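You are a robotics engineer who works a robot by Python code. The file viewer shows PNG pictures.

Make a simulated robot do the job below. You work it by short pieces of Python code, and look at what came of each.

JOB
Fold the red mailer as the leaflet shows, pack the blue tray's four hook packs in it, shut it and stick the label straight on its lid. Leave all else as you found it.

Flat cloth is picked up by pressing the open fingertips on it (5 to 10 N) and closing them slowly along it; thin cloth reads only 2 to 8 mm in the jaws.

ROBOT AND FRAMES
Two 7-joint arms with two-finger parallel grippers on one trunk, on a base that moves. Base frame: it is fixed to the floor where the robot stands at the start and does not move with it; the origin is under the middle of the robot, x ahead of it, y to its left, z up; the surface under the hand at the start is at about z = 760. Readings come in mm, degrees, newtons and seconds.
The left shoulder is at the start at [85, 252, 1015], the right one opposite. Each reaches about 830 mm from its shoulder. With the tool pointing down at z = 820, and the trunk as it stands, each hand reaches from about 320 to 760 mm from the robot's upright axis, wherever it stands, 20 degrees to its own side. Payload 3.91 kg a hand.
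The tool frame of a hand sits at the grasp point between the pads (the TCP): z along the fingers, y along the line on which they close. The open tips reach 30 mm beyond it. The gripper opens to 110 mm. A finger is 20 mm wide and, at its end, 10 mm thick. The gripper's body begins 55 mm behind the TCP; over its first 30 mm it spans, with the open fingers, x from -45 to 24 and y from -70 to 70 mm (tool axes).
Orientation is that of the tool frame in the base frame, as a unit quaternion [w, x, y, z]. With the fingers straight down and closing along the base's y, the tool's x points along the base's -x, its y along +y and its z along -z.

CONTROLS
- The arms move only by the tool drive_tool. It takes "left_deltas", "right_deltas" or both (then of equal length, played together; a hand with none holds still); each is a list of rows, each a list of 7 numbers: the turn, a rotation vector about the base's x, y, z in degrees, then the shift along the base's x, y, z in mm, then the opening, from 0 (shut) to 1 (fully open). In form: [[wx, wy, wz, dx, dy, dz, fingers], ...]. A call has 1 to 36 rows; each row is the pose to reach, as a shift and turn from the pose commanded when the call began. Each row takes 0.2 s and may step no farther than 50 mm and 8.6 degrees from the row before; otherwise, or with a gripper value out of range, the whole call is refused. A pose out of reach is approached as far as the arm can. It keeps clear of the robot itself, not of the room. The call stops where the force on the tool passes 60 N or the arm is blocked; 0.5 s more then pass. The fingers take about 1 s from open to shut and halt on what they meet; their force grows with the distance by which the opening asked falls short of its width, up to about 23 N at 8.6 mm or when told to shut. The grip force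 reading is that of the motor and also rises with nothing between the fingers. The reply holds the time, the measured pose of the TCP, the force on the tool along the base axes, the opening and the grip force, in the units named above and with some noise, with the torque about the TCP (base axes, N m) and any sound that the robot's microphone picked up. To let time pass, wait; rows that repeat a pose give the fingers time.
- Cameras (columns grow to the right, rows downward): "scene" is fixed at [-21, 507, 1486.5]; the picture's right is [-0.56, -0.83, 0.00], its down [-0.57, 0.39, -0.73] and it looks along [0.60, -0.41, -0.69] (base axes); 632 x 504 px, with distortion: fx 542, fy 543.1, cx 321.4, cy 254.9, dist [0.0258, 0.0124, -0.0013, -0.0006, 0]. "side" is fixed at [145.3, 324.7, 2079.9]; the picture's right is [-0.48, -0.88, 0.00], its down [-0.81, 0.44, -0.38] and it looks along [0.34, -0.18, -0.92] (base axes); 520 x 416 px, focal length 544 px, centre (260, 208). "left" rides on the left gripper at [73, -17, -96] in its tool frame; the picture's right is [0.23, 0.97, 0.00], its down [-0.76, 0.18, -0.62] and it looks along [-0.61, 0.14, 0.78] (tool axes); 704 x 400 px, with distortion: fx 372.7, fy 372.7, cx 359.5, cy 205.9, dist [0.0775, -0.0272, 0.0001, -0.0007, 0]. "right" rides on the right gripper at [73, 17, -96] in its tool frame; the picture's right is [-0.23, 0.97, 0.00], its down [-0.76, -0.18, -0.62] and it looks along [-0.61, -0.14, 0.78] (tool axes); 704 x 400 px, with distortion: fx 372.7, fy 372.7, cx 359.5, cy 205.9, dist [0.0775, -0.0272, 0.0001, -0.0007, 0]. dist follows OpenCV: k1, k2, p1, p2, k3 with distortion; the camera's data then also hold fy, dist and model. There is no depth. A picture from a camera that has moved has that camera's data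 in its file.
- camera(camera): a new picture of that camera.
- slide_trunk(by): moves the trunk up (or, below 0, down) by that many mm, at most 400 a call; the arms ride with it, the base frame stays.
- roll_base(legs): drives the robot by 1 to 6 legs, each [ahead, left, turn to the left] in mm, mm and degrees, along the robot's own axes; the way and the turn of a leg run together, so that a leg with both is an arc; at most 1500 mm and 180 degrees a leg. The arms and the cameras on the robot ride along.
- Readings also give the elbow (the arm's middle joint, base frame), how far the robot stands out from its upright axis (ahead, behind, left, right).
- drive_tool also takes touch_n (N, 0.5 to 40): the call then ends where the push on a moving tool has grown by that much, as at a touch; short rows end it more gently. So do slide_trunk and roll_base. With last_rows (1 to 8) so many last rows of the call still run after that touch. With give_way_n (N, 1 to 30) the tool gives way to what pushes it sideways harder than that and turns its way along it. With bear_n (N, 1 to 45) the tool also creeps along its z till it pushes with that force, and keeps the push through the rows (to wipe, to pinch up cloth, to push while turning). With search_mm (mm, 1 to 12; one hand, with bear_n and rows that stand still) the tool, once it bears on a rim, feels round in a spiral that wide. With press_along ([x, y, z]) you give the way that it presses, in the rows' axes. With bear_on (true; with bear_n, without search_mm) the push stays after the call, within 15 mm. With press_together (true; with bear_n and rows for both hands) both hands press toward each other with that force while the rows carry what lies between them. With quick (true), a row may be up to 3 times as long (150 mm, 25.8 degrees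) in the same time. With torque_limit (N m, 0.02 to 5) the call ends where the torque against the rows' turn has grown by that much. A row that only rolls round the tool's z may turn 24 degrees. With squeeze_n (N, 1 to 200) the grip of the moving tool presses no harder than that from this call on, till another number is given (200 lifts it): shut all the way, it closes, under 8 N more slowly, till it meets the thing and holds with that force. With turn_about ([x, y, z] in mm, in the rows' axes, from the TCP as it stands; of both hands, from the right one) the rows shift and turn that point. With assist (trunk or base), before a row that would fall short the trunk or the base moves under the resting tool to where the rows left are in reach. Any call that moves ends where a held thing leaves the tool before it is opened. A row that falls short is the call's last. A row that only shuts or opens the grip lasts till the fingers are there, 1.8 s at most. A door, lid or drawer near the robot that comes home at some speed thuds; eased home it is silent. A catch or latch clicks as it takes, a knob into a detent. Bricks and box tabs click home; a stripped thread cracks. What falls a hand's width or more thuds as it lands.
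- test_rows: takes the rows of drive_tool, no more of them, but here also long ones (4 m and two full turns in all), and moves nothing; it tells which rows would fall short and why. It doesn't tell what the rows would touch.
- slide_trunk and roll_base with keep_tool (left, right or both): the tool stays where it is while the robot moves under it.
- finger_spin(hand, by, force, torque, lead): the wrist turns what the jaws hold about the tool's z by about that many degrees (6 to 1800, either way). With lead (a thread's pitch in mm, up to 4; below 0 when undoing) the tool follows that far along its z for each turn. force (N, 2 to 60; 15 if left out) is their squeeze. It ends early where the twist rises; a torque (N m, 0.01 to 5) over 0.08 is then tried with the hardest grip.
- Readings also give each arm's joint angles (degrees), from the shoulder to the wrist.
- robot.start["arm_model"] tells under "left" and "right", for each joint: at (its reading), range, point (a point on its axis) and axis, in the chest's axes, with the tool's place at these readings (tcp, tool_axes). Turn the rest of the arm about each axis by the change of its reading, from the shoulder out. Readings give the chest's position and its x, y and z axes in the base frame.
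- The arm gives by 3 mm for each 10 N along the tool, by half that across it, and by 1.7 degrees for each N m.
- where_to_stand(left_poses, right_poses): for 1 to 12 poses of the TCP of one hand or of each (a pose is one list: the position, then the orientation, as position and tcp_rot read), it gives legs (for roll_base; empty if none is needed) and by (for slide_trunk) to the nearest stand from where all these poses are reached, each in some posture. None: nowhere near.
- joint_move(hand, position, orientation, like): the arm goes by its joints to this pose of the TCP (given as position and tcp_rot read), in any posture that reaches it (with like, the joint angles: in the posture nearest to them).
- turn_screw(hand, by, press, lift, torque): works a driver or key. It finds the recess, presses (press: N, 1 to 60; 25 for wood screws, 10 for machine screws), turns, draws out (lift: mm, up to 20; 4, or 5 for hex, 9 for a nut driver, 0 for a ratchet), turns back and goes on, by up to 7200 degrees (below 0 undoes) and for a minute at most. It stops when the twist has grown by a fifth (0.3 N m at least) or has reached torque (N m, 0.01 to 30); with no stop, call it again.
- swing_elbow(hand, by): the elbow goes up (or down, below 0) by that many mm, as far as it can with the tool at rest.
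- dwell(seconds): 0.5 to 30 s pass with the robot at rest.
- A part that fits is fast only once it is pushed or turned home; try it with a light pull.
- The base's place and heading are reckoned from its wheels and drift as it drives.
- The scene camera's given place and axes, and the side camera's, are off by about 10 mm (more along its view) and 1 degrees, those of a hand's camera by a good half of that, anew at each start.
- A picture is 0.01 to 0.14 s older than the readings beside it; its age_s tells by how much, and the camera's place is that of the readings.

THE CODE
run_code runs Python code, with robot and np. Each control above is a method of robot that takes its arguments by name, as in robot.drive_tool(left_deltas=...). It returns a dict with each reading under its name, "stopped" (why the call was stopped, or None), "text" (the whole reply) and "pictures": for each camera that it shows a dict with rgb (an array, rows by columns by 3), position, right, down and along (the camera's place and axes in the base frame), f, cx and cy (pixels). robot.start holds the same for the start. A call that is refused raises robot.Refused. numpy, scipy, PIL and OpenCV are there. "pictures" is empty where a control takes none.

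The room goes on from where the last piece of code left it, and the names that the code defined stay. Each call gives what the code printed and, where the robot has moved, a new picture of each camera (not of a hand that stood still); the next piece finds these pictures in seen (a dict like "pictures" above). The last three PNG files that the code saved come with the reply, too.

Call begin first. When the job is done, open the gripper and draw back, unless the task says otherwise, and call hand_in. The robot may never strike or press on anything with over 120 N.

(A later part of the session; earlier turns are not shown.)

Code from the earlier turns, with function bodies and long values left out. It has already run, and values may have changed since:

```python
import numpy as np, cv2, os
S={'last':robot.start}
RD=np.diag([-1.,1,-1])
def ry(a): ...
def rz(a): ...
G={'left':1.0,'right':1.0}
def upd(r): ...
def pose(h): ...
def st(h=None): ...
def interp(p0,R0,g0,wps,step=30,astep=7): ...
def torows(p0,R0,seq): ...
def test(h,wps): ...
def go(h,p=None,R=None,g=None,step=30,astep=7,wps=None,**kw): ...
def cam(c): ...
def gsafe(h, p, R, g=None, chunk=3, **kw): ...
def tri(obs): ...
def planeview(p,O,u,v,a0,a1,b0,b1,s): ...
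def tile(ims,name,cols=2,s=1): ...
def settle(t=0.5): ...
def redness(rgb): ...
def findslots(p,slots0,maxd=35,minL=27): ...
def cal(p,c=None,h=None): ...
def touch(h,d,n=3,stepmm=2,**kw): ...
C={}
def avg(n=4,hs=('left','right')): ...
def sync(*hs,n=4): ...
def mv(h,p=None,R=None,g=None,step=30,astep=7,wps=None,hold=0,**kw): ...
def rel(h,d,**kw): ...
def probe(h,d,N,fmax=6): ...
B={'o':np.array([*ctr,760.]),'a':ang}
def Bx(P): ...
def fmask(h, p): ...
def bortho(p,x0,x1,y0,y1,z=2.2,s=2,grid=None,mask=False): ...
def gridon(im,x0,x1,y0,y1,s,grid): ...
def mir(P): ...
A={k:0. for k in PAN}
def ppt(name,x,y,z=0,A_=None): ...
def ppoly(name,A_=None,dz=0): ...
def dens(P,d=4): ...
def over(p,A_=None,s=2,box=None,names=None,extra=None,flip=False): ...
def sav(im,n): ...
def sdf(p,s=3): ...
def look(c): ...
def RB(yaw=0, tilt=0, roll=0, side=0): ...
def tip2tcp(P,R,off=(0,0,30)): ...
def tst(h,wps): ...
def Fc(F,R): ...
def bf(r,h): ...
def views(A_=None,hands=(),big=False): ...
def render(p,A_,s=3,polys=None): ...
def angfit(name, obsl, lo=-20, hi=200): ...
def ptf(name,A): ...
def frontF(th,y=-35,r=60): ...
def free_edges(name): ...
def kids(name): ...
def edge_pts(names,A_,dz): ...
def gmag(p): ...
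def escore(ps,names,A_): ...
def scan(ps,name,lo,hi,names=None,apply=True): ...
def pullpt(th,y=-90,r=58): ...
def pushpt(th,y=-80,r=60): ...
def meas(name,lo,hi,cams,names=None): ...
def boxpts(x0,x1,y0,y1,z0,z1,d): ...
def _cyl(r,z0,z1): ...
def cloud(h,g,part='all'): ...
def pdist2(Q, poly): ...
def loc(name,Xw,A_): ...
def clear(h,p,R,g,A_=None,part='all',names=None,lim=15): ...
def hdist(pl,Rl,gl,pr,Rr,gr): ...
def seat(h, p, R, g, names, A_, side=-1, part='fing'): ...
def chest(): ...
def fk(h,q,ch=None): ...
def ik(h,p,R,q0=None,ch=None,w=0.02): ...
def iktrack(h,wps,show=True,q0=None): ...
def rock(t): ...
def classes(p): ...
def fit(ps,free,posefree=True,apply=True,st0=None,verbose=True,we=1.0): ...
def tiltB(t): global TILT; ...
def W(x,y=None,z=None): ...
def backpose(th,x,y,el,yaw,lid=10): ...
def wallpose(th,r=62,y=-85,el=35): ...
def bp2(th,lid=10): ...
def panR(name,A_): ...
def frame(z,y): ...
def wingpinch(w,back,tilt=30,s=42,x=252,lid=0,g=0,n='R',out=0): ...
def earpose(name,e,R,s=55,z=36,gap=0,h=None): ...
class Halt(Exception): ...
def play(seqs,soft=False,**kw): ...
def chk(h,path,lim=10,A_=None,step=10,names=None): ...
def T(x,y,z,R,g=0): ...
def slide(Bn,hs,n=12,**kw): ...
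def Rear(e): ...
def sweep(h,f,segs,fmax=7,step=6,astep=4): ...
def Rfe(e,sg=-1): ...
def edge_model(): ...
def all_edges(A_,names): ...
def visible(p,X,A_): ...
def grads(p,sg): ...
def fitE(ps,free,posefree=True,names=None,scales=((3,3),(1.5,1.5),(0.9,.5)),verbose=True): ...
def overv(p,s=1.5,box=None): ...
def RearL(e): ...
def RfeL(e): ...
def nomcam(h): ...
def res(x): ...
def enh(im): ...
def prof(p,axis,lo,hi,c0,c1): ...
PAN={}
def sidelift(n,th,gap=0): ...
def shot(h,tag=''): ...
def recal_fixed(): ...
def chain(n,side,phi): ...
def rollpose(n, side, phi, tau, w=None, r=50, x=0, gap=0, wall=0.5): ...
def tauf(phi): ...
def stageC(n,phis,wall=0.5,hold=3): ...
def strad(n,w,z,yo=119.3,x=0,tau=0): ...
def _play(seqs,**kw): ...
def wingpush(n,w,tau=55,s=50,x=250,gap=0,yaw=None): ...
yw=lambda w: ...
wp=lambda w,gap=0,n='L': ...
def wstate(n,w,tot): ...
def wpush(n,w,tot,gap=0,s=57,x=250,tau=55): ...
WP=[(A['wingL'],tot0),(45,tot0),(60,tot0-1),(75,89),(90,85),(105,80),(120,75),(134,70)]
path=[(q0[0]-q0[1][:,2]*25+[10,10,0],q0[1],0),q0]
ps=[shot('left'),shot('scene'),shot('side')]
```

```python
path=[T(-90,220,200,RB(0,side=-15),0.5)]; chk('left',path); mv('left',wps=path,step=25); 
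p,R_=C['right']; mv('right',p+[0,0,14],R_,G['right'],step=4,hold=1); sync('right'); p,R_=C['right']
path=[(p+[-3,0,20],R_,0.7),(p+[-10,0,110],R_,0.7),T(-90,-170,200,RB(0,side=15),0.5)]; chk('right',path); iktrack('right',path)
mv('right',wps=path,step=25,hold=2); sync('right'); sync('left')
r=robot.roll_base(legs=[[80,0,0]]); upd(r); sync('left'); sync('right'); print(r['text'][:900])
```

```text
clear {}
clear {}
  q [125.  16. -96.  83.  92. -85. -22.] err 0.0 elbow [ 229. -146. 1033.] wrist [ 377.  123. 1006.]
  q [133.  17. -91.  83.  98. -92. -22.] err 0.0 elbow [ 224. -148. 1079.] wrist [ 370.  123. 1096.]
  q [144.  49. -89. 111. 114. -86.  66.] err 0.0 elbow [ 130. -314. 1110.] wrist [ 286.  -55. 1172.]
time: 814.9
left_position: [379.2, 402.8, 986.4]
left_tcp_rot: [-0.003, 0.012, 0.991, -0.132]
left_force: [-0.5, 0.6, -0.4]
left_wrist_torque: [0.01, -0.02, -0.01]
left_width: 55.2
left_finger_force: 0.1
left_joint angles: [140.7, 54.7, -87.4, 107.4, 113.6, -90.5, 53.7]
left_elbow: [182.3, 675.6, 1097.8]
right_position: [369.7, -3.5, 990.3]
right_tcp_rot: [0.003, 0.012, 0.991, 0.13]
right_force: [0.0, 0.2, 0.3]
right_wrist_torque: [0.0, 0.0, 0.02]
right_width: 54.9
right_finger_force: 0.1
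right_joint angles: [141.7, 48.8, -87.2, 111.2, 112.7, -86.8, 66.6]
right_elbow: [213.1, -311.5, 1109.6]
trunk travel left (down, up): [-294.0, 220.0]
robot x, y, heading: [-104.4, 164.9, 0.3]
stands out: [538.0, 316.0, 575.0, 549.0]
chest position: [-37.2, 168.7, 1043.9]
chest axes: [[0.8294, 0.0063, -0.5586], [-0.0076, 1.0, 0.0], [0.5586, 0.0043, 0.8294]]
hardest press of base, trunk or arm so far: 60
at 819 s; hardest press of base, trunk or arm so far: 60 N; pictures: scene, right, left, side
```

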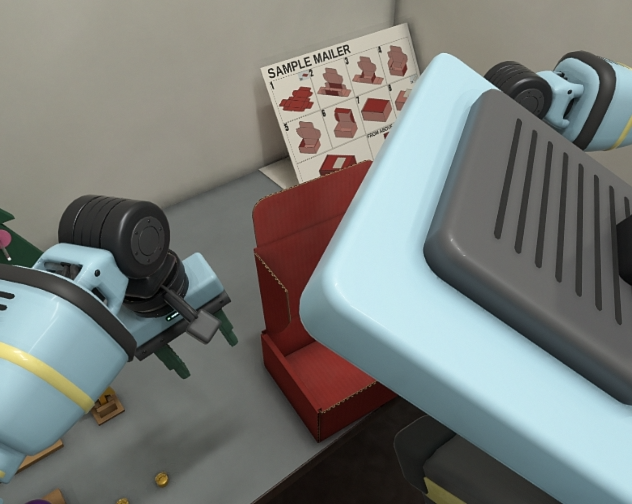

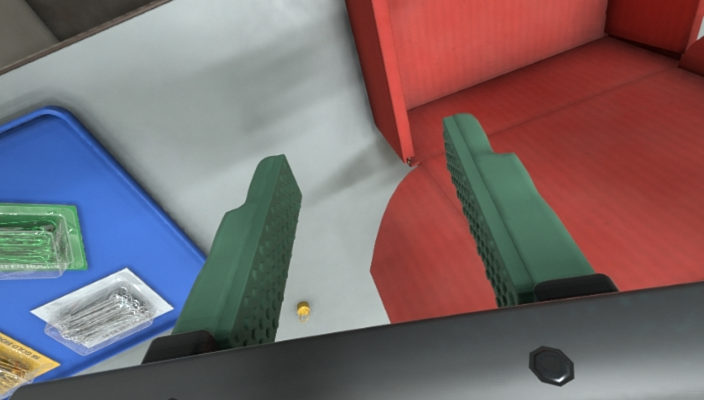

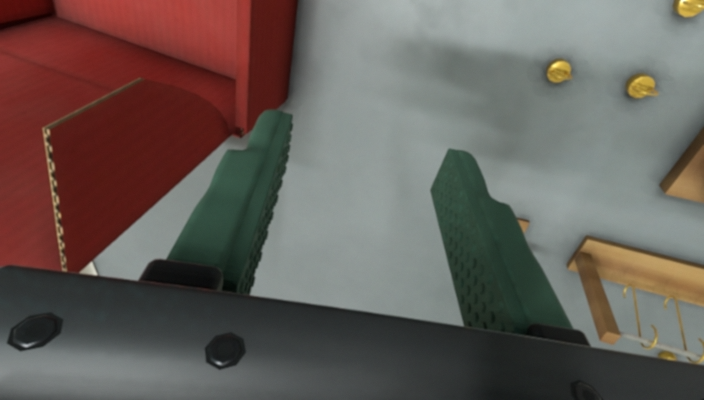

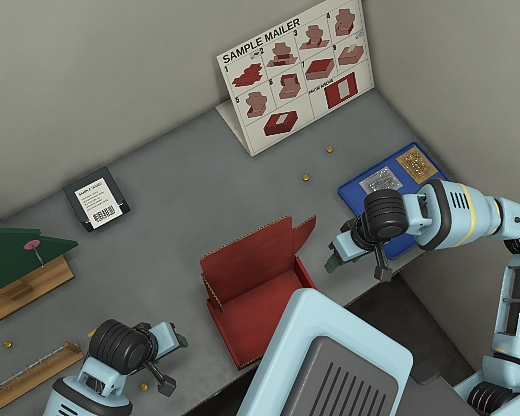

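```python
ps=[shot('left'),shot('right')]
fitE(ps,['back','lid','wingL','wingR']); recal_fixed()
tile([overv(ps[0],1.3),overv(ps[1],1.3)],'a.png',2,1)
def wpinch(n,w,tot,tilt=45,s=44,x=252,g=0,flip=1,out=0):
    A_=wstate(n,w,tot); Rp=panR('wing'+n,A_); sg=1 if n=='L' else -1
    t=np.radians(tilt); R=Rp@frame([-np.cos(t),-sg*np.sin(t),0],[0,0,-sg*flip])
    return tip2tcp(W(ppt('wing'+n,x,sg*(107+s),0,A_)),R)-out*R[:,2],R,g
tot0=A['back']+A['lid']
for HL in (T(-30,48,2.4,RB(0),.8),T(-2,30,2.4,RB(-90),.85)):
    print('hold',clear('left',*HL))
    for flip in (1,-1):
        print('flip',flip)
        for w,t in ((A['wingR'],tot0),(30,tot0),(70,80),(100,74),(137,68)):
            q=wpinch('R',w,t,flip=flip,tilt=40); A_=wstate('R',w,t); print('  ',w,t,'cam',Bx(q[0]+q[1]@[73,17,-96]).round(0),clear('right',*q,A_=A_),hdist(*HL,*q))
```

```text
fitE 362 o [380.8 169.6 760. ] a -0.4 {'back': 85.0, 'lid': 0.0, 'wingL': 101.0, 'wingR': -10.8}
scene shift [-2.5 -0.2  0. ] 1.7
side shift [-3.  -0.8  0. ] 1.5
hold {'base': 0.0, 'feL': 4.5, 'sideL': 7.5, 'spL': 1.2, 'inL': 0.0, 'table': 2.4}
flip 1
   -10.75 85.0125 cam [ 115. -288.  222.] {'wingR': 0.0} 155.9
   30 85.0125 cam [  -7. -255.  233.] {'wingR': 0.0} 126.5
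   70 80 cam [ -63. -153.  252.] {'wingR': 0.0} 70.1
   100 74 cam [-43. -59. 267.] {'wingR': 0.0} 21.9
   137 68 cam [ 36.  37. 255.] {'tuck': 0.0, 'wingR': 0.0} 1.3
flip -1
   -10.75 85.0125 cam [ 136. -172.  314.] {'wingR': 0.0} 156.3
   30 85.0125 cam [  86. -175.  319.] {'wingR': 0.0} 135.9
   70 80 cam [  69. -147.  324.] {'wingR': 0.0} 70.1
   100 74 cam [  83. -112.  328.] {'wingR': 0.0} 8.0
   137 68 cam [119. -68. 323.] {'tuck': 3.8, 'wingR': 0.0} 25.5
hold {'base': 0.0, 'front': 12.4, 'wingL': 13.6, 'table': 2.4}
flip 1
   -10.75 85.0125 cam [ 115. -288.  222.] {'wingR': 0.0} 141.9
   30 85.0125 cam [  -7. -255.  233.] {'wingR': 0.0} 104.7
   70 80 cam [ -63. -153.  252.] {'wingR': 0.0} 45.1
   100 74 cam [-43. -59. 267.] {'wingR': 0.0} 3.2
   137 68 cam [ 36.  37. 255.] {'tuck': 0.0, 'wingR': 0.0} 2.5
flip -1
   -10.75 85.0125 cam [ 136. -172.  314.] {'wingR': 0.0} 141.9
   30 85.0125 cam [  86. -175.  319.] {'wingR': 0.0} 115.6
   70 80 cam [  69. -147.  324.] {'wingR': 0.0} 44.9
   100 74 cam [  83. -112.  328.] {'wingR': 0.0} 2.8
   137 68 cam [119. -68. 323.] {'tuck': 3.8, 'wingR': 0.0} 1.8
at 819 s; hardest press of base, trunk or arm so far: 60 N; pictures: a.png
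```

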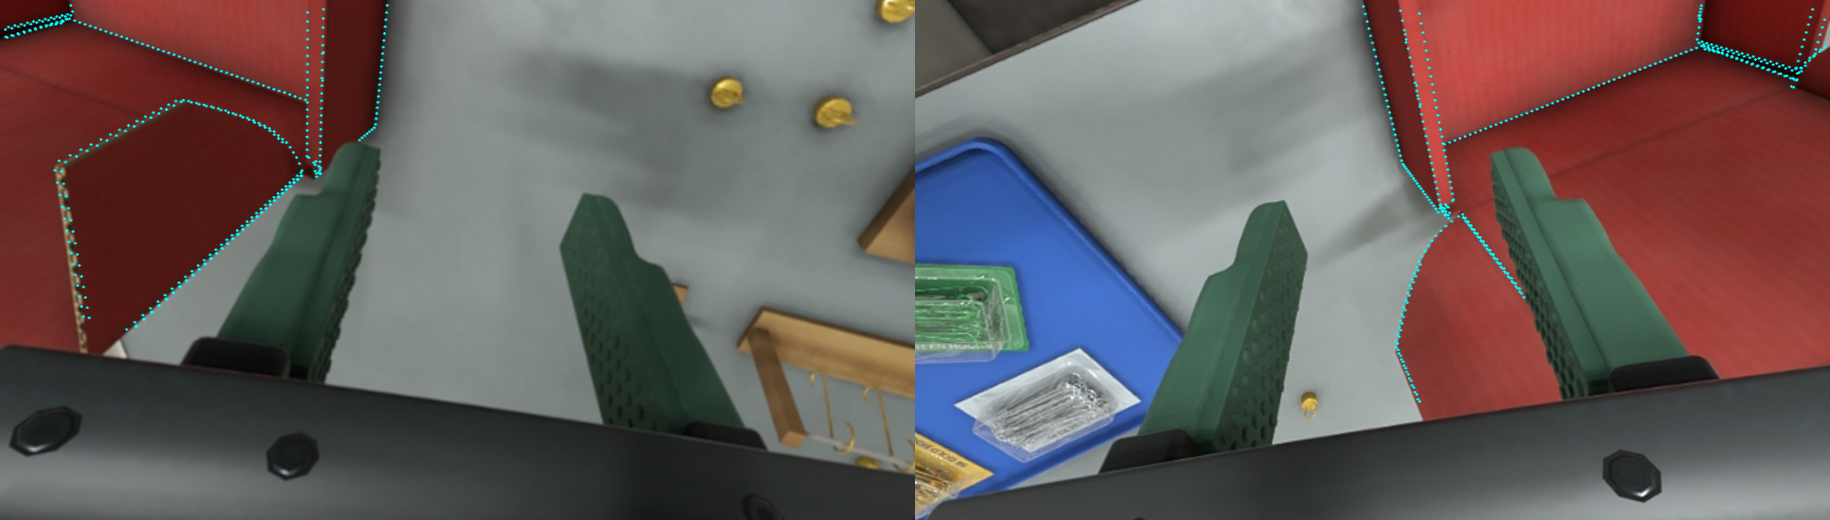

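```python
WPR=[(35,86),(45,86),(60,86),(75,85),(90,83),(105,80),(118,77),(128,75)]
Q=[wpinch('R',w,t,flip=1,tilt=30) for w,t in ((60,84),(80,82))]+[wpush('R',*a) for a in WPR[-3:]]
res=[]
for yaw in (0,-20,-40,-60,-90):
  for x in (-35,-25,-12,-2):
    for y in (30,40,50):
      for side in (0,-8):
        HL=T(x,y,2.4,RB(0,side=side)@RD.T@rz(yaw)@RD if False else RB(yaw),.75)
        if side: continue
        c=clear('left',*HL,lim=30,names=[k for k in PAN if k!='base']); c.pop('table',None)
        m=min(c.values()) if c else 30
        if m<9: continue
        d=min(hdist(*HL,*q) for q in Q); res.append((round(min(m*2,d),1),m,d,yaw,x,y))
for r_ in sorted(res)[::-1][:8]: print(r_)
```

```text
(24.8, 12.4, 29.0, -90, -2, 30)
(24.8, 12.4, 28.1, 0, -25, 30)
(24.8, 12.4, 25.1, 0, -35, 30)
(20.6, 10.3, 30.3, -40, -12, 30)
(19.4, 9.7, 28.7, -20, -25, 30)
at 819 s; hardest press of base, trunk or arm so far: 60 N; pictures: none, as the robot has not moved
```

```python
HL=lambda z:T(-30,30,z,RB(0),.75)
path=[T(-50,150,160,RB(0),.75),T(-45,30,150,RB(0),.75),HL(100),HL(12)]
chk('left',path); iktrack('left',path); print(hdist(*path[1],*C['right'],G['right']))
mv('left',wps=path,step=25,hold=2); sync('left')
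r=mv('left',*HL(-4.5),step=3,hold=3); print(bf(r,'left'),Bx(r['left_position']))
tot0=A['back']+A['lid']
pre=wpinch('R',A['wingR'],tot0,tilt=30,g=.3,out=70); q0=wpinch('R',A['wingR'],tot0,tilt=30,g=.3)
path=[(pre[0]+[-90,-30,0],RB(0,side=25),.3),pre,q0]
chk('right',path); iktrack('right',path+[wpinch('R',w,84,tilt=30) for w in (30,80)])
```

```text
clear {'wingL': (9.6, 33), 'base': (9.6, 38)}
  q [143.  40. -93. 118. 107. -92.  77.] err 0.0 elbow [ 236.  613. 1122.] wrist [ 332.  320. 1140.]
  q [142.  19. -93. 106. 107. -88.  86.] err 0.0 elbow [ 286.  504. 1130.] wrist [ 336.  200. 1130.]
  q [137.  19. -97. 105. 102. -84.  84.] err 0.0 elbow [ 294.  502. 1104.] wrist [ 351.  200. 1080.]
  q [ 129.   18. -103.  105.   92.  -77.   86.] err 0.0 elbow [ 302.  497. 1057.] wrist [351. 200. 992.]
87.4
[-1.8  3.7 20.7] [-31.8   28.93  32.9 ]
clear {}
  q [139.  55. -83. 100. 119. -88.  50.] err 0.0 elbow [ 190. -336. 1093.] wrist [ 407. -141. 1191.]
  q [ 130.   35.  -73.   66.  117. -102.  -59.] err 0.0 elbow [ 268. -248. 1073.] wrist [ 529. -124. 1181.]
  q [124.  36. -74.  75. 115. -93. -55.] err 0.0 elbow [ 268. -253. 1042.] wrist [ 518.  -90. 1121.]
  q [127.  47. -78. 102. 102. -77.  -1.] err 0.0 elbow [ 230. -304. 1054.] wrist [ 418.  -71. 1131.]
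  q [136.  37. -84. 114.  82. -88.  69.] err 0.0 elbow [ 259. -257. 1092.] wrist [ 344.   36. 1139.]
at 828 s; hardest press of base, trunk or arm so far: 60 N; pictures: scene, left, side
```

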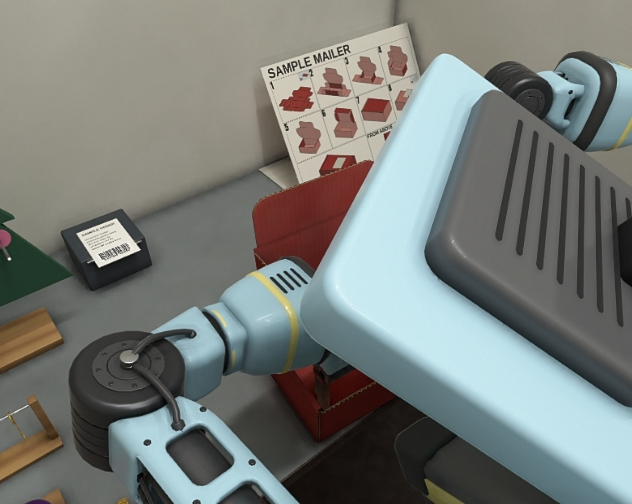

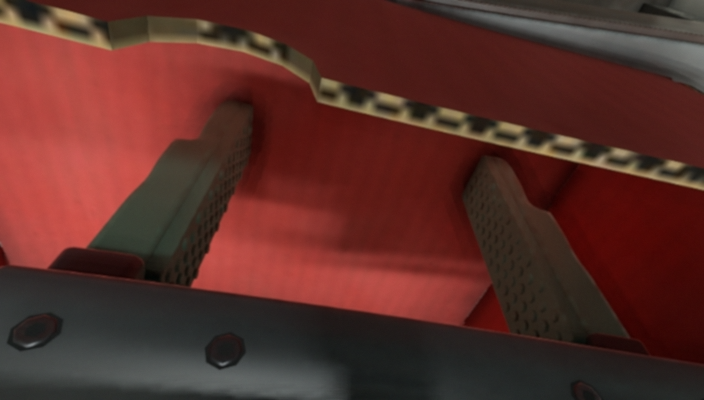

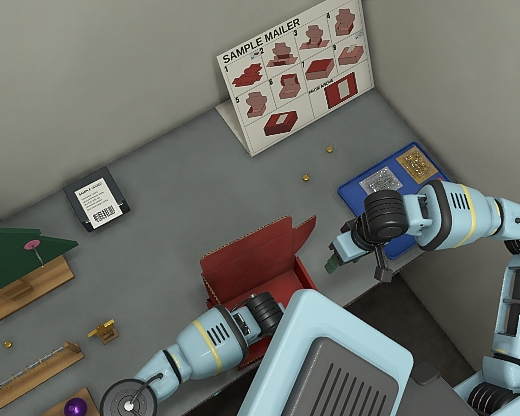

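```python
mv('right',wps=path[:2],step=25,hold=2,chunk=8); sync('right')
mv('right',wps=path[2:],step=15,hold=2); 
ps=[shot('right')]; fitE(ps,['lid','wingR'],posefree=False)
tile([overv(ps[0],1.5)],'a.png',1,1); st('right')
```

```text
fitE 156 o [380.8 169.6 760. ] a -0.4 {'lid': 1.0, 'wingR': -14.2}
right p [486.2   7.7 961.3] z [-0.17  0.49 -0.85] y [-0.98 -0.18  0.09] F [0.0, 0.0, -0.7] T [0.0, 0.0, 0.03] w 33.1 gf 0.1 J [120.2, 35.2, -70.5, 74.9, 112.2, -93.9, -55.0] el [269.8, -247.7, 1037.9]
t 836.7 stopped None
at 837 s; hardest press of base, trunk or arm so far: 60 N; pictures: scene, right, side, a.png
```

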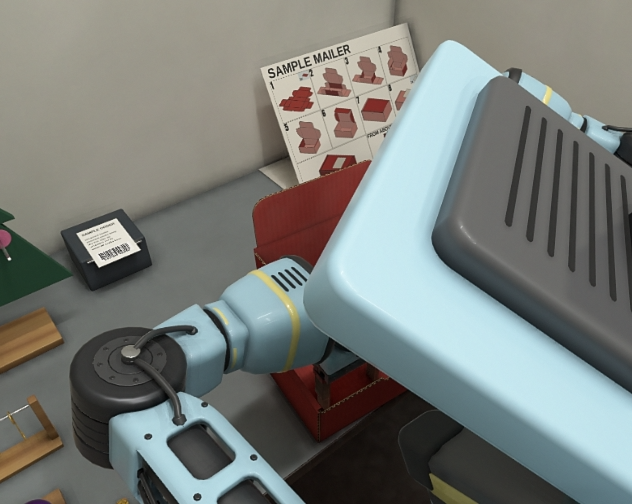

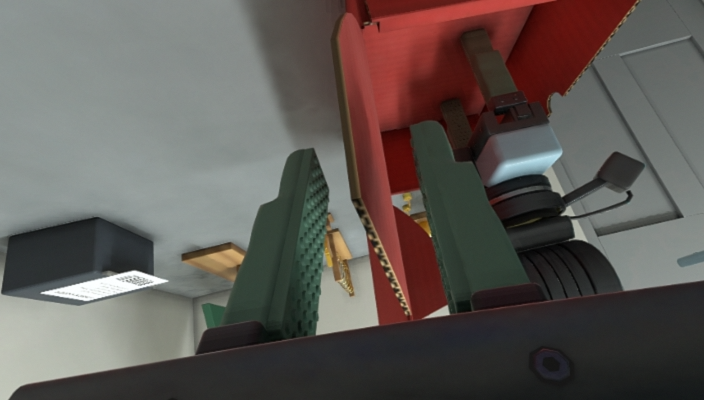

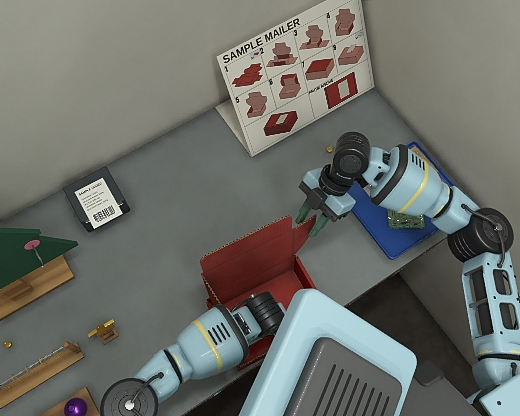

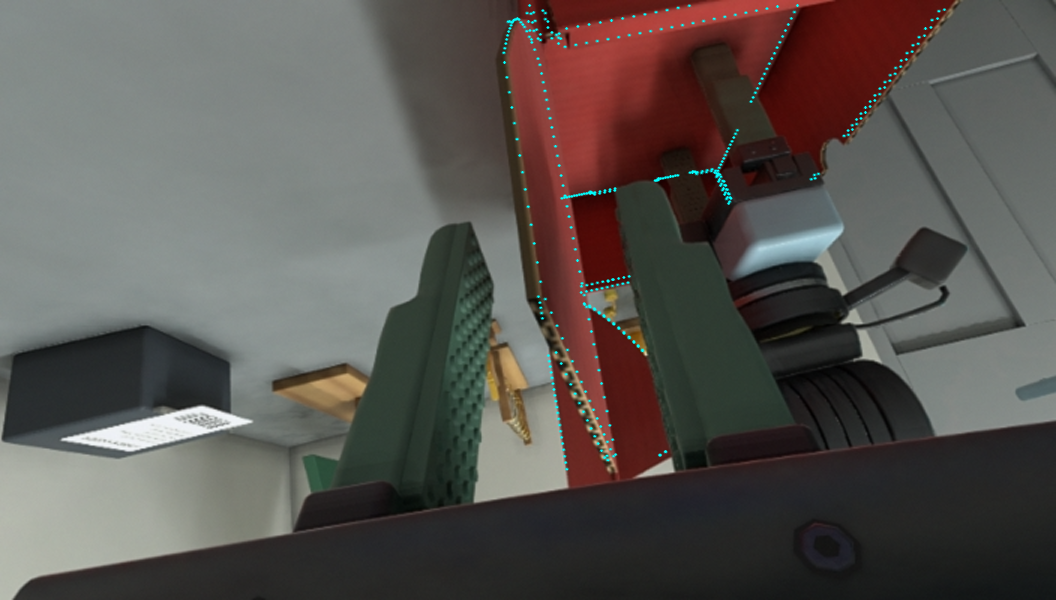

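```python
g=0.04
wf=lambda w:wpinch('R',w,np.interp(w,[-14,30,84],[85.5,85,82]),tilt=30,g=g)
mv('right',*wf(-13),step=5,hold=6)
sweep('right',wf,([0,15,30],[45,60,72,84]),step=8,astep=4,fmax=8)
print(hdist(*C['left'],G['left'],*C['right'],G['right']))
```

```text
30 F [ 0.2 -0.7 -0.5] other [-1.6  2.3 20.4] Tz 0.03 out 549.0
84 F [-1.  -3.6 -0.7] other [-1.7  5.1 20.8] Tz 0.02 out 481.0
26.2
at 847 s; hardest press of base, trunk or arm so far: 60 N; pictures: scene, right, side
```

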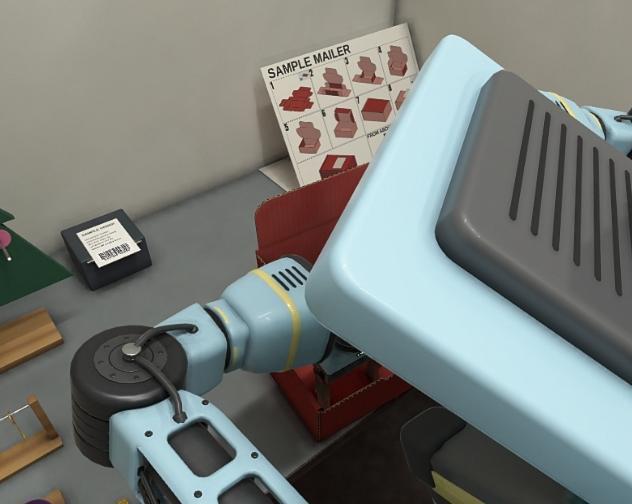

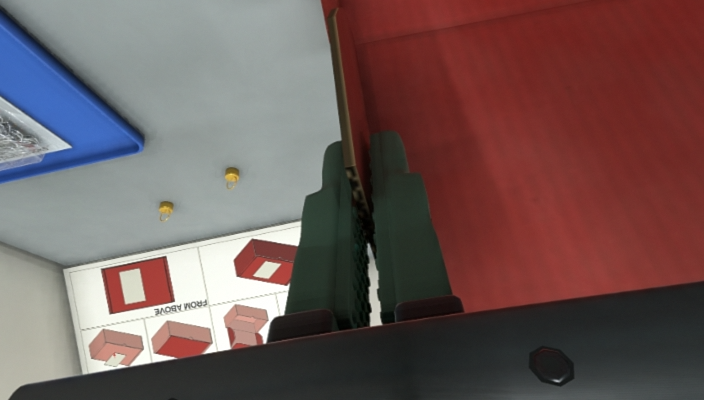

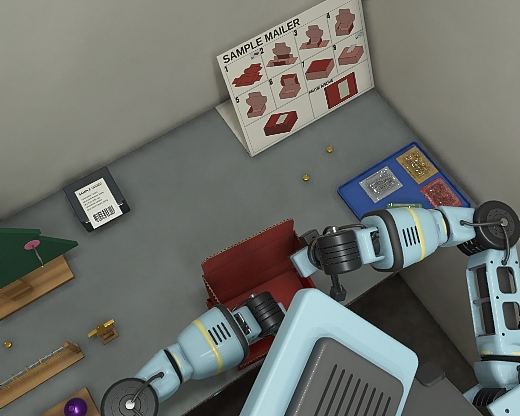

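```python
mv('right',wps=[wf(w) for w in (70,55,42)],step=10,astep=5,hold=1,chunk=8)
mv('right',*wpinch('R',42,84,tilt=30,g=.3),hold=3)
mv('right',*wpinch('R',42,84,tilt=30,g=.3,out=55),step=15,hold=3); sync('right')
A.update(wingR=40)
ps=[shot('right'),shot('side')]; fitE(ps,['back','lid','wingR'])
tile([overv(ps[0],1.5),overv(ps[1],3,(170,190,350,380))],'a.png',2,1)
```

```text
fitE 385 o [381.3 170.6 760. ] a -0.6 {'back': 85.6, 'lid': 1.8, 'wingR': 38.2}
at 854 s; hardest press of base, trunk or arm so far: 60 N; pictures: scene, right, side
```

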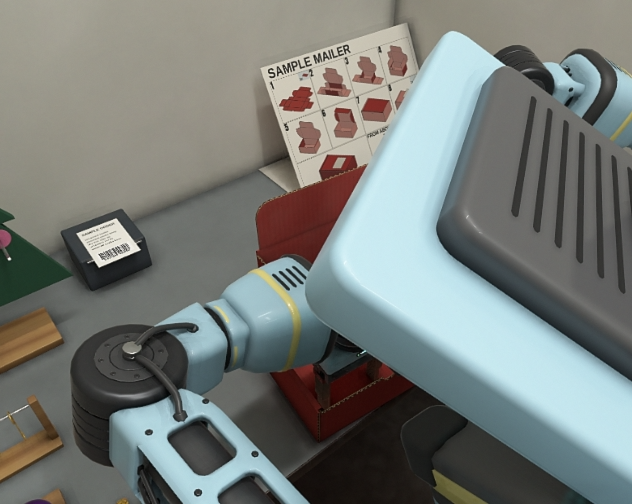

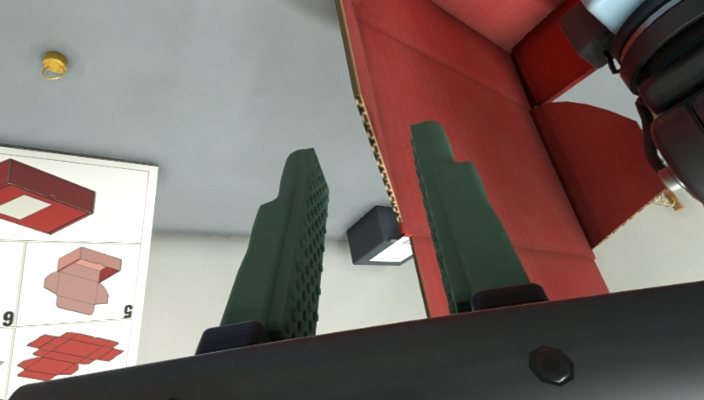

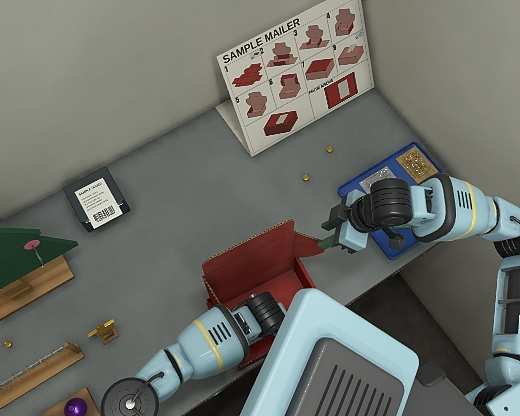

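```python
tot0=A['back']+A['lid']
WPR=[(A['wingR'],tot0),(50,tot0),(62,tot0-.5),(75,86),(90,84),(105,81),(118,78),(128,76)]
q0=wpush('R',*WPR[0],gap=10); pre=(q0[0]-q0[1][:,2]*25+[10,-10,0],q0[1],0)
p,R_=C['right']; path=[(p+[10,-30,0],R_,.1),pre,q0]
chk('right',path); iktrack('right',path+[wpush('R',*a) for a in WPR[2::2]+WPR[-1:]])
print([hdist(*C['left'],G['left'],*wpush('R',*a)) for a in WPR])
mv('right',wps=path,step=15,hold=2,chunk=8); sync('right')
sweep('right',lambda a:wpush('R',*a),(WPR[:3],WPR[3:5],WPR[5:7]),step=6,astep=3,fmax=6)
A.update(wstate('R',118,78))
ps=[shot('right'),shot('side')]; fitE(ps,['back','lid','wingR'])
tile([overv(ps[0],1.5)],'b.png',1,1)
```

```text
clear {'wingR': (10.0, 18)}
  q [125.  52. -70. 107.  98. -84.  11.] err 0.0 elbow [ 208. -324. 1073.] wrist [ 388.  -99. 1184.]
  q [108.  67. -69. 110. 113. -49.  58.] err 0.0 elbow [ 135. -376. 1022.] wrist [ 379. -192. 1066.]
  q [107.  64. -71. 112. 108. -46.  63.] err 0.0 elbow [ 149. -368. 1017.] wrist [ 377. -163. 1052.]
  q [108.  65. -72. 123.  88. -42.  89.] err 0.0 elbow [ 144. -371. 1018.] wrist [ 332. -129. 1053.]
  q [106.  60. -70. 130.  66. -48. 116.] err 0.0 elbow [ 165. -357. 1008.] wrist [ 304.  -86. 1056.]
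  q [106.  52. -69. 130.  51. -59. 133.] err 0.0 elbow [ 202. -325.  996.] wrist [ 299.  -39. 1059.]
  q [106.  48. -70. 130.  47. -63. 138.] err 0.0 elbow [ 215. -311.  992.] wrist [ 300.  -22. 1059.]
[131.6, 122.7, 113.1, 102.1, 90.1, 66.9, 44.6, 27.2]
HALT near right wall -450.1
Traceback (most recent call last):
  File "code110", line 7, in <module>
    mv('right',wps=path,step=15,hold=2,chunk=8); sync('right')
    ~~^^^^^^^^^^^^^^^^^^^^^^^^^^^^^^^^^^^^^^^^^
  File "code14", line 36, in mv
    return play({h:seq},**kw)
  File "code51", line 6, in play
    if r['stopped'] and not soft and 'touch_n' not in kw: raise Halt(r['stopped'])
                                                          ^^^^^^^^^^^^^^^^^^^^^^^^
Halt: wall
at 858 s; hardest press of base, trunk or arm so far: 60 N; pictures: scene, right, side
```

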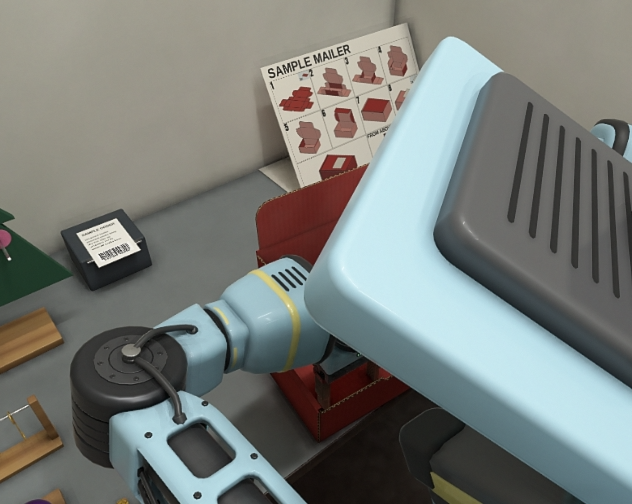

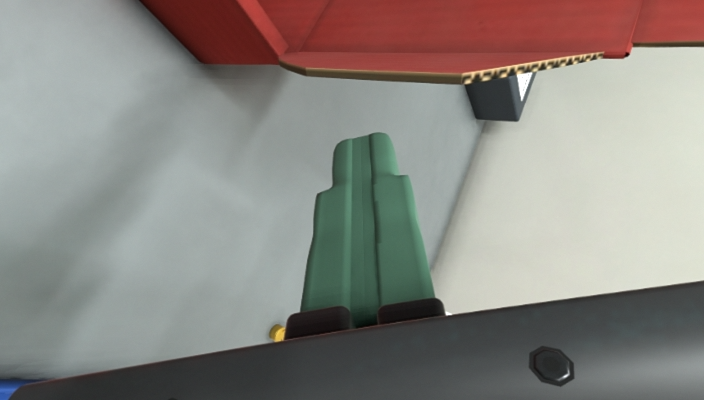

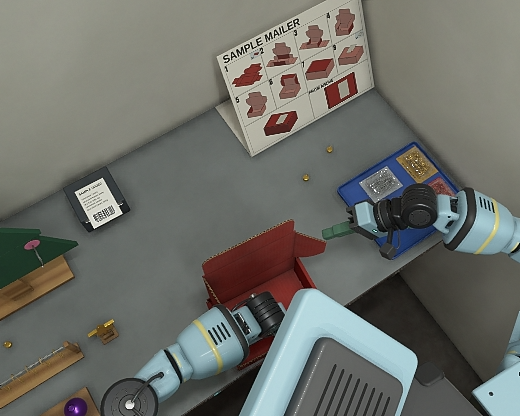

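```python
st('right')
r=upd(robot.swing_elbow(hand='right',by=-90)); print(r['right_elbow'],r['stands out'],r['stopped']); sync('right')
r=settle(0.5); print(bf(r,'left'))
mv('right',*q0,step=10,hold=2,chunk=8); st('right'); print(S['last']['stands out'])
```

```text
right p [440.5 -30.6 946.4] z [ 0.32  0.75 -0.57] y [0.22 0.53 0.82] F [-0.2, -0.1, -0.9] T [0.02, 0.02, 0.03] w 0.0 gf 17.9 J [108.1, 64.8, -70.2, 111.4, 109.9, -47.3, 60.7] el [145.5, -370.8, 1017.2]
t 858.1 stopped None
[152.4, -337.7, 922.6] [566.0, 315.0, 385.0, 590.0] None
[-0.9  2.5 19.4]
right p [436.9 -21.5 941.7] z [ 0.33  0.75 -0.57] y [0.23 0.52 0.82] F [-0.3, -0.6, 0.8] T [-0.02, -0.01, 0.0] w 0.0 gf 17.4 J [80.3, 52.6, -33.7, 112.6, 93.5, -65.0, 67.9] el [155.2, -336.5, 919.6]
t 863.0 stopped None
[563.0, 315.0, 385.0, 587.0]
at 863 s; hardest press of base, trunk or arm so far: 60 N; pictures: scene, right, side
```

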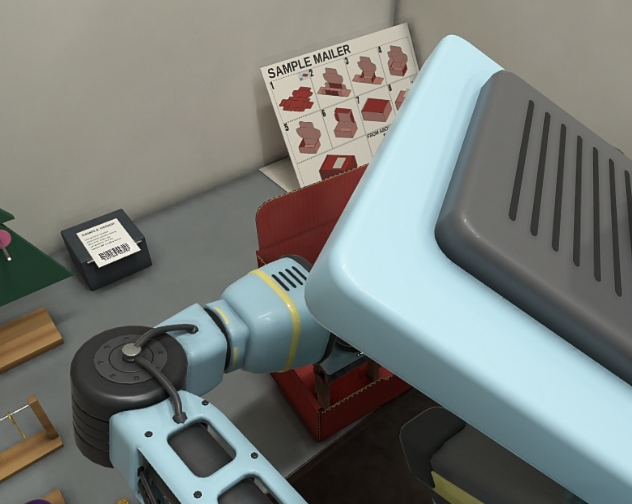

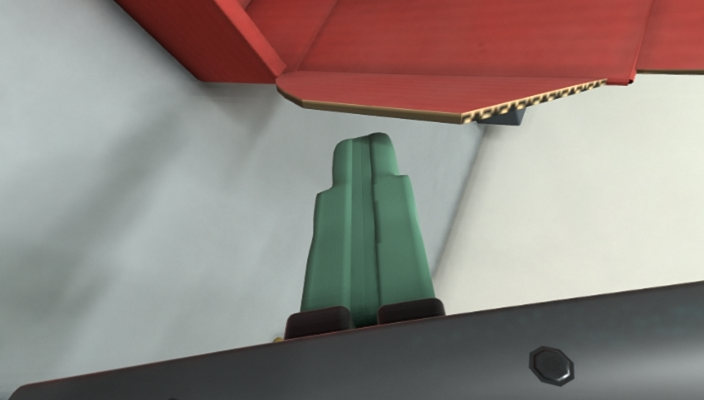

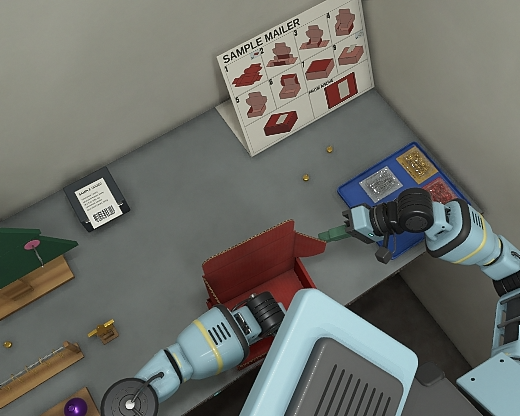

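```python
sync('right')
sweep('right',lambda a:wpush('R',*a),(WPR[:3],WPR[3:5],WPR[5:7]),step=6,astep=3,fmax=6)
A.update(wstate('R',118,78))
ps=[shot('right'),shot('side')]; fitE(ps,['back','lid','wingR'])
tile([overv(ps[0],1.5)],'b.png',1,1)
```

```text
(62, 86.9375) F [-0.3 -0.5  0.8] other [-0.5  2.3 19.2] Tz 0.02 out 589.0
(90, 84) F [ 0.2 -1.3 -0.3] other [-1.   2.5 19.6] Tz 0.01 out 567.0
(118, 78) F [-1.5 -1.4 -1.2] other [-0.2  2.7 20.1] Tz 0.07 out 532.0
fitE 361 o [382.8 167.  760. ] a -0.4 {'back': 85.4, 'lid': -5.1, 'wingR': 126.2}
at 872 s; hardest press of base, trunk or arm so far: 60 N; pictures: scene, right, side, b.png
```

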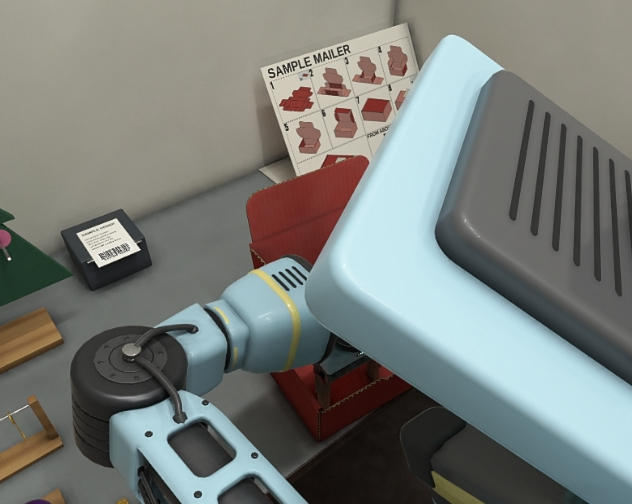

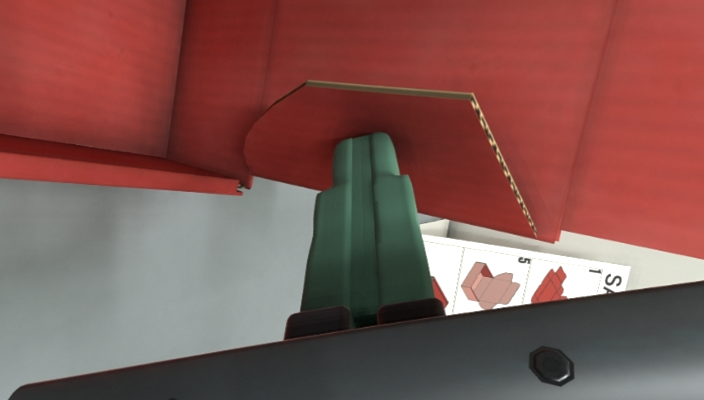

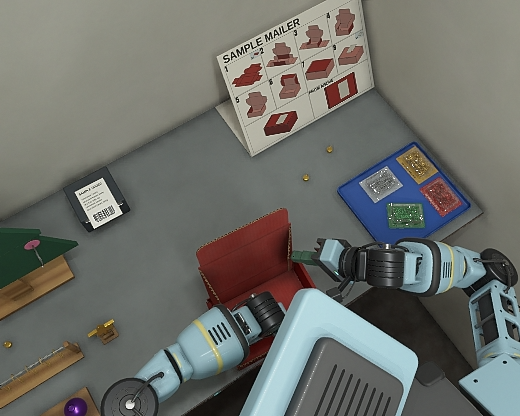

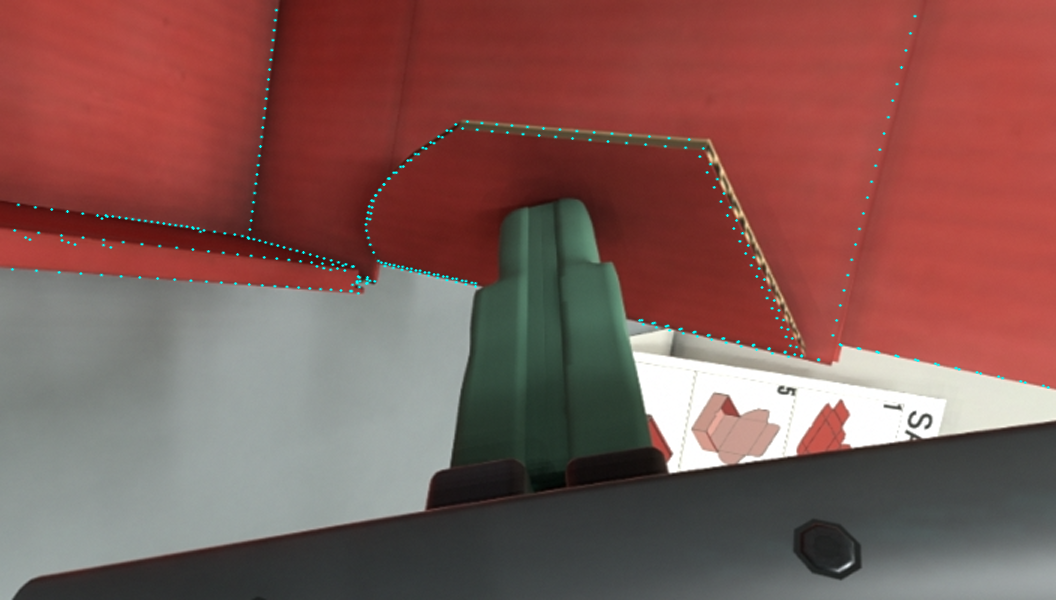

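```python
B.update(o=np.array([381.3,170.6,760.]),a=-0.6)
sweep('right',lambda a:wpush('R',*a),([(123,77),(127.5,76)],),step=4,astep=3,fmax=7)
A.update(wstate('R',137,78))
ps=[shot('right'),shot('side')]; fitE(ps,['back','lid','wingR']); a1=overv(ps[0],1.3)
B.update(o=np.array([381.3,170.6,760.]),a=-0.6)
mv('right',wps=[wpush('R',115,79),wpush('R',100,83),wpush('R',85,86,gap=3),wpush('R',80,86,gap=14)],step=8,astep=4,hold=3,chunk=8)
A.update(wstate('R',93,85))
ps=[shot('right'),shot('side')]; fitE(ps,['back','lid','wingR'])
tile([a1,overv(ps[0],1.3)],'b.png',2,1)
```

```text
(127.5, 76) F [-0.7 -1.3  0.9] other [-1.3  3.3 19. ] Tz 0.02 out 518.0
fitE 359 o [382.8 168.4 760. ] a -0.7 {'back': 85.1, 'lid': -6.1, 'wingR': 136.2}
fitE 369 o [382.6 169.8 760. ] a -1.3 {'back': 84.3, 'lid': 0.4, 'wingR': 93.2}
at 877 s; hardest press of base, trunk or arm so far: 60 N; pictures: scene, right, side, b.png
```

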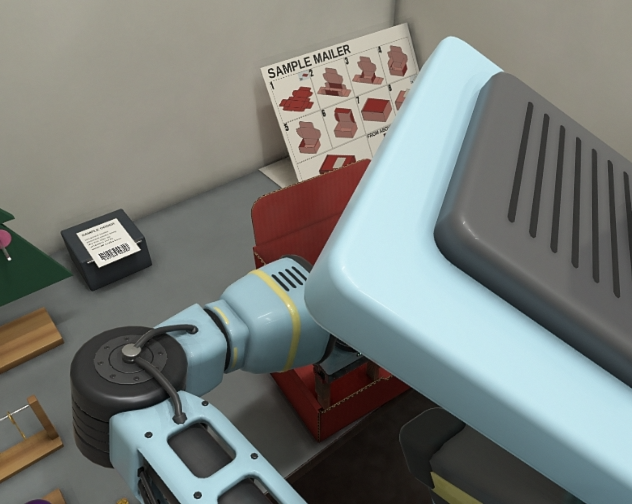

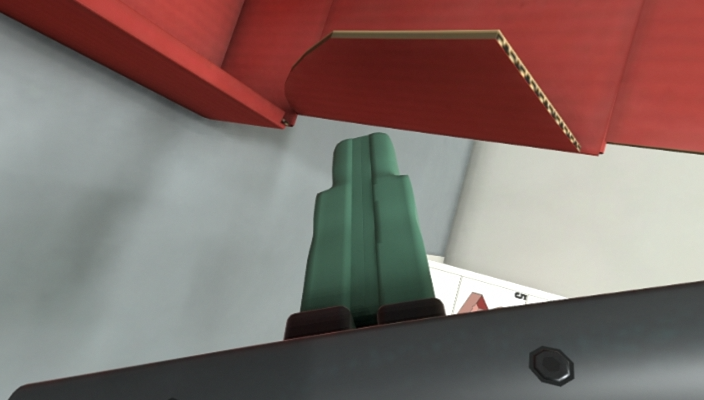

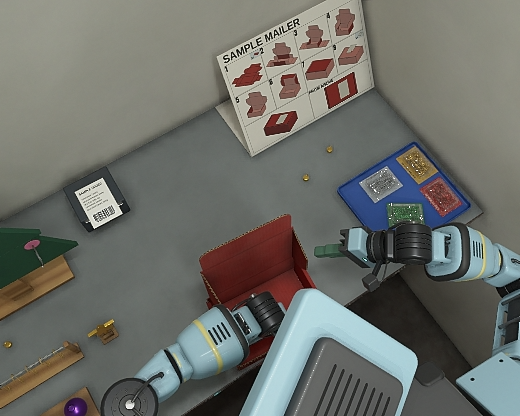

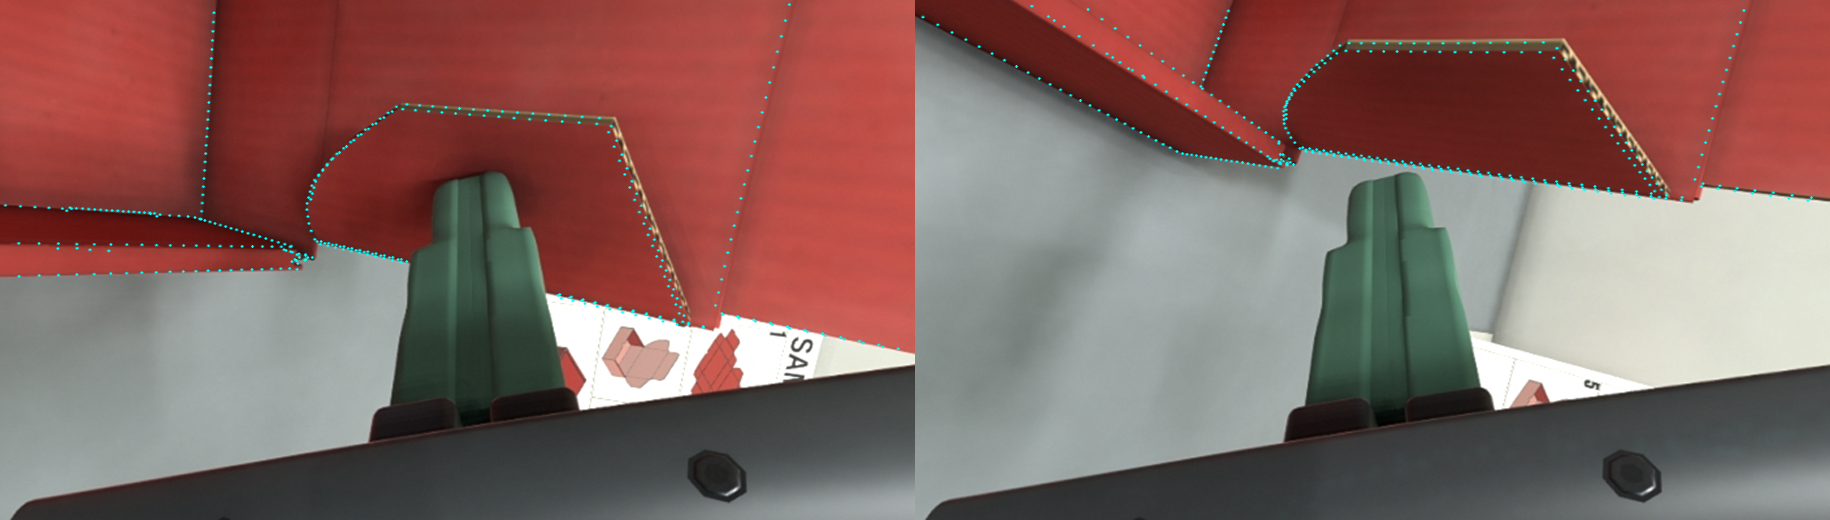

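```python
B.update(o=np.array([382.,169.8,760.]),a=-0.8); A.update(back=84.5,lid=0.3,tuck=-2)
def tstate(t,tot): return {**A,'tuck':t,'lid':tot-A['back']}
def tpinch(t,tot,beta=50,d=40,y=-58,g=0,flip=1,out=0):
    A_=tstate(t,tot); Rp=panR('tuck',A_); b=np.radians(beta)
    R=Rp@frame([-np.sin(b),np.cos(b),0],[0,0,flip])
    return tip2tcp(W(ppt('tuck',310.5+d,y,0,A_)),R)-out*R[:,2],R,g
tot0=A['back']+A['lid']
TP=[(-2,tot0),(20,82),(45,78),(70,74),(100,70),(62,62),(60,45)]
for flip in (1,-1):
    print('flip',flip)
    for a in TP:
        q=tpinch(*a,flip=flip); print('  ',a,'cam',Bx(q[0]+q[1]@[73,17,-96]).round(0),clear('right',*q,A_=tstate(*a)),hdist(*C['left'],G['left'],*q))
    p,R_=C['right']; path=[(p+[0,-50,40],R_,.3),tpinch(*TP[0],flip=flip,g=.3,out=70)]
    iktrack('right',path+[tpinch(*a,flip=flip) for a in TP])
```

```text
flip 1
   (-2, 84.8) cam [  94. -195.  323.] {'tuck': 0.0} 97.1
   (20, 82) cam [  72. -195.  315.] {'tuck': 0.0} 90.0
   (45, 78) cam [  55. -195.  295.] {'tuck': 0.0} 69.6
   (70, 74) cam [  46. -195.  266.] {'tuck': 0.0} 52.9
   (100, 70) cam [  47. -195.  222.] {'tuck': 0.0, 'wingR': 6.3} 55.4
   (62, 62) cam [  94. -195.  280.] {'tuck': 0.0} 72.1
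   (60, 45) cam [ 155. -195.  270.] {'tuck': 0.0} 115.0
  q [ 81.  61. -30. 125.  85. -64.  90.] err 0.0 elbow [ 127. -364.  949.] wrist [ 314. -166. 1094.]
  q [ 121.   21.  -41.   65.  101. -107.  -34.] err 0.0 elbow [ 296. -183. 1058.] wrist [ 511.  -76. 1252.]
  q [ 114.   20.  -43.   73.   98. -101.  -31.] err 0.0 elbow [ 298. -174. 1020.] wrist [ 505.  -31. 1199.]
  q [110.  26. -42.  91.  88. -92. -33.] err 0.0 elbow [ 284. -206.  998.] wrist [ 443.  -30. 1195.]
  q [103.  31. -42. 108.  74. -81. -37.] err 0.0 elbow [ 264. -236.  969.] wrist [ 383.  -30. 1164.]
  q [ 94.  36. -43. 120.  56. -68. -41.] err 0.0 elbow [ 236. -260.  932.] wrist [ 339.  -29. 1109.]
  q [ 79.  38. -43. 127.  28. -48. -48.] err 0.0 elbow [ 191. -271.  873.] wrist [ 312.  -29. 1020.]
  q [102.  29. -41. 100.  72. -79. -44.] err 0.0 elbow [ 268. -222.  960.] wrist [ 420.  -30. 1148.]
  q [109.  19. -42.  72.  81. -88. -51.] err 0.0 elbow [ 295. -170.  990.] wrist [ 519.  -32. 1149.]
flip -1
   (-2, 84.8) cam [140. -83. 412.] {'tuck': 0.0} 97.5
   (20, 82) cam [ 86. -83. 414.] {'tuck': 0.0} 90.0
   (45, 78) cam [ 32. -83. 393.] {'tuck': 0.0} 76.0
   (70, 74) cam [-10. -83. 348.] {'tuck': 0.0} 69.5
   (100, 70) cam [-39. -83. 272.] {'tuck': 0.0, 'wingR': 6.3} 32.7
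   (62, 62) cam [ 69. -83. 377.] {'tuck': 0.0} 85.0
   (60, 45) cam [163. -83. 370.] {'tuck': 0.0} 123.0
  q [ 81.  61. -30. 125.  85. -64.  90.] err 0.0 elbow [ 127. -364.  949.] wrist [ 314. -166. 1094.]
  q [ 122.   23.  -45.   65.  104. -105.  145.] err 0.0 elbow [ 293. -190. 1066.] wrist [ 511.  -76. 1252.]
  q [116.  21. -47.  73. 101. -98. 148.] err 0.0 elbow [ 296. -182. 1029.] wrist [ 505.  -31. 1199.]
  q [112.  28. -46.  91.  91. -89. 147.] err 0.0 elbow [ 282. -216. 1009.] wrist [ 443.  -30. 1195.]
  q [106.  34. -46. 108.  76. -77. 144.] err 0.0 elbow [ 261. -247.  982.] wrist [ 384.  -30. 1164.]
  q [ 97.  38. -47. 120.  57. -65. 141.] err 0.0 elbow [ 235. -270.  947.] wrist [ 339.  -29. 1109.]
  q [ 82.  40. -47. 127.  27. -46. 136.] err 0.0 elbow [ 193. -280.  886.] wrist [ 312.  -29. 1020.]
  q [104.  30. -45. 100.  74. -76. 137.] err 0.0 elbow [ 267. -231.  971.] wrist [ 421.  -30. 1148.]
  q [110.  20. -45.  72.  84. -86. 129.] err 0.0 elbow [ 294. -177.  997.] wrist [ 519.  -32. 1149.]
at 877 s; hardest press of base, trunk or arm so far: 60 N; pictures: none, as the robot has not moved
```

```python
tp=lambda t,tot,g=0.003,out=0:tpinch(t,tot,y=-53,g=g,out=out)
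print(clear('right',*tp(100,70),A_=tstate(100,70)),hdist(*C['left'],G['left'],*tp(100,70)))
p,R_=C['right']; pre=tp(*TP[0],g=.3,out=75)
path=[(p+[0,-25,35],R_,.2),(pre[0]+[-60,-30,-20],RB(0,side=40),.3),pre]
chk('right',path); iktrack('right',path)
mv('right',wps=path,step=20,hold=2,chunk=6); sync('right')
ps=[shot('right'),shot('side')]; fitE(ps,['lid','tuck'],posefree=False)
tile([overv(ps[0],1.5)],'b.png',1,1)
```

```text
{'tuck': 0.0, 'wingR': 8.5} 50.7
clear {}
  q [ 82.  57. -32. 126.  80. -65.  95.] err 0.0 elbow [ 144. -351.  940.] wrist [ 314. -141. 1089.]
  q [ 114.   34.  -39.   90.  104. -101.   62.] err 0.0 elbow [ 265. -251. 1024.] wrist [ 434. -104. 1237.]
  q [ 121.   20.  -39.   64.   99. -109.  -34.] err 0.0 elbow [ 298. -177. 1058.] wrist [ 512.  -75. 1256.]
fitE 242 o [382.  169.8 760. ] a -0.8 {'lid': 2.3, 'tuck': -10.8}
at 886 s; hardest press of base, trunk or arm so far: 60 N; pictures: scene, right, side, b.png
```

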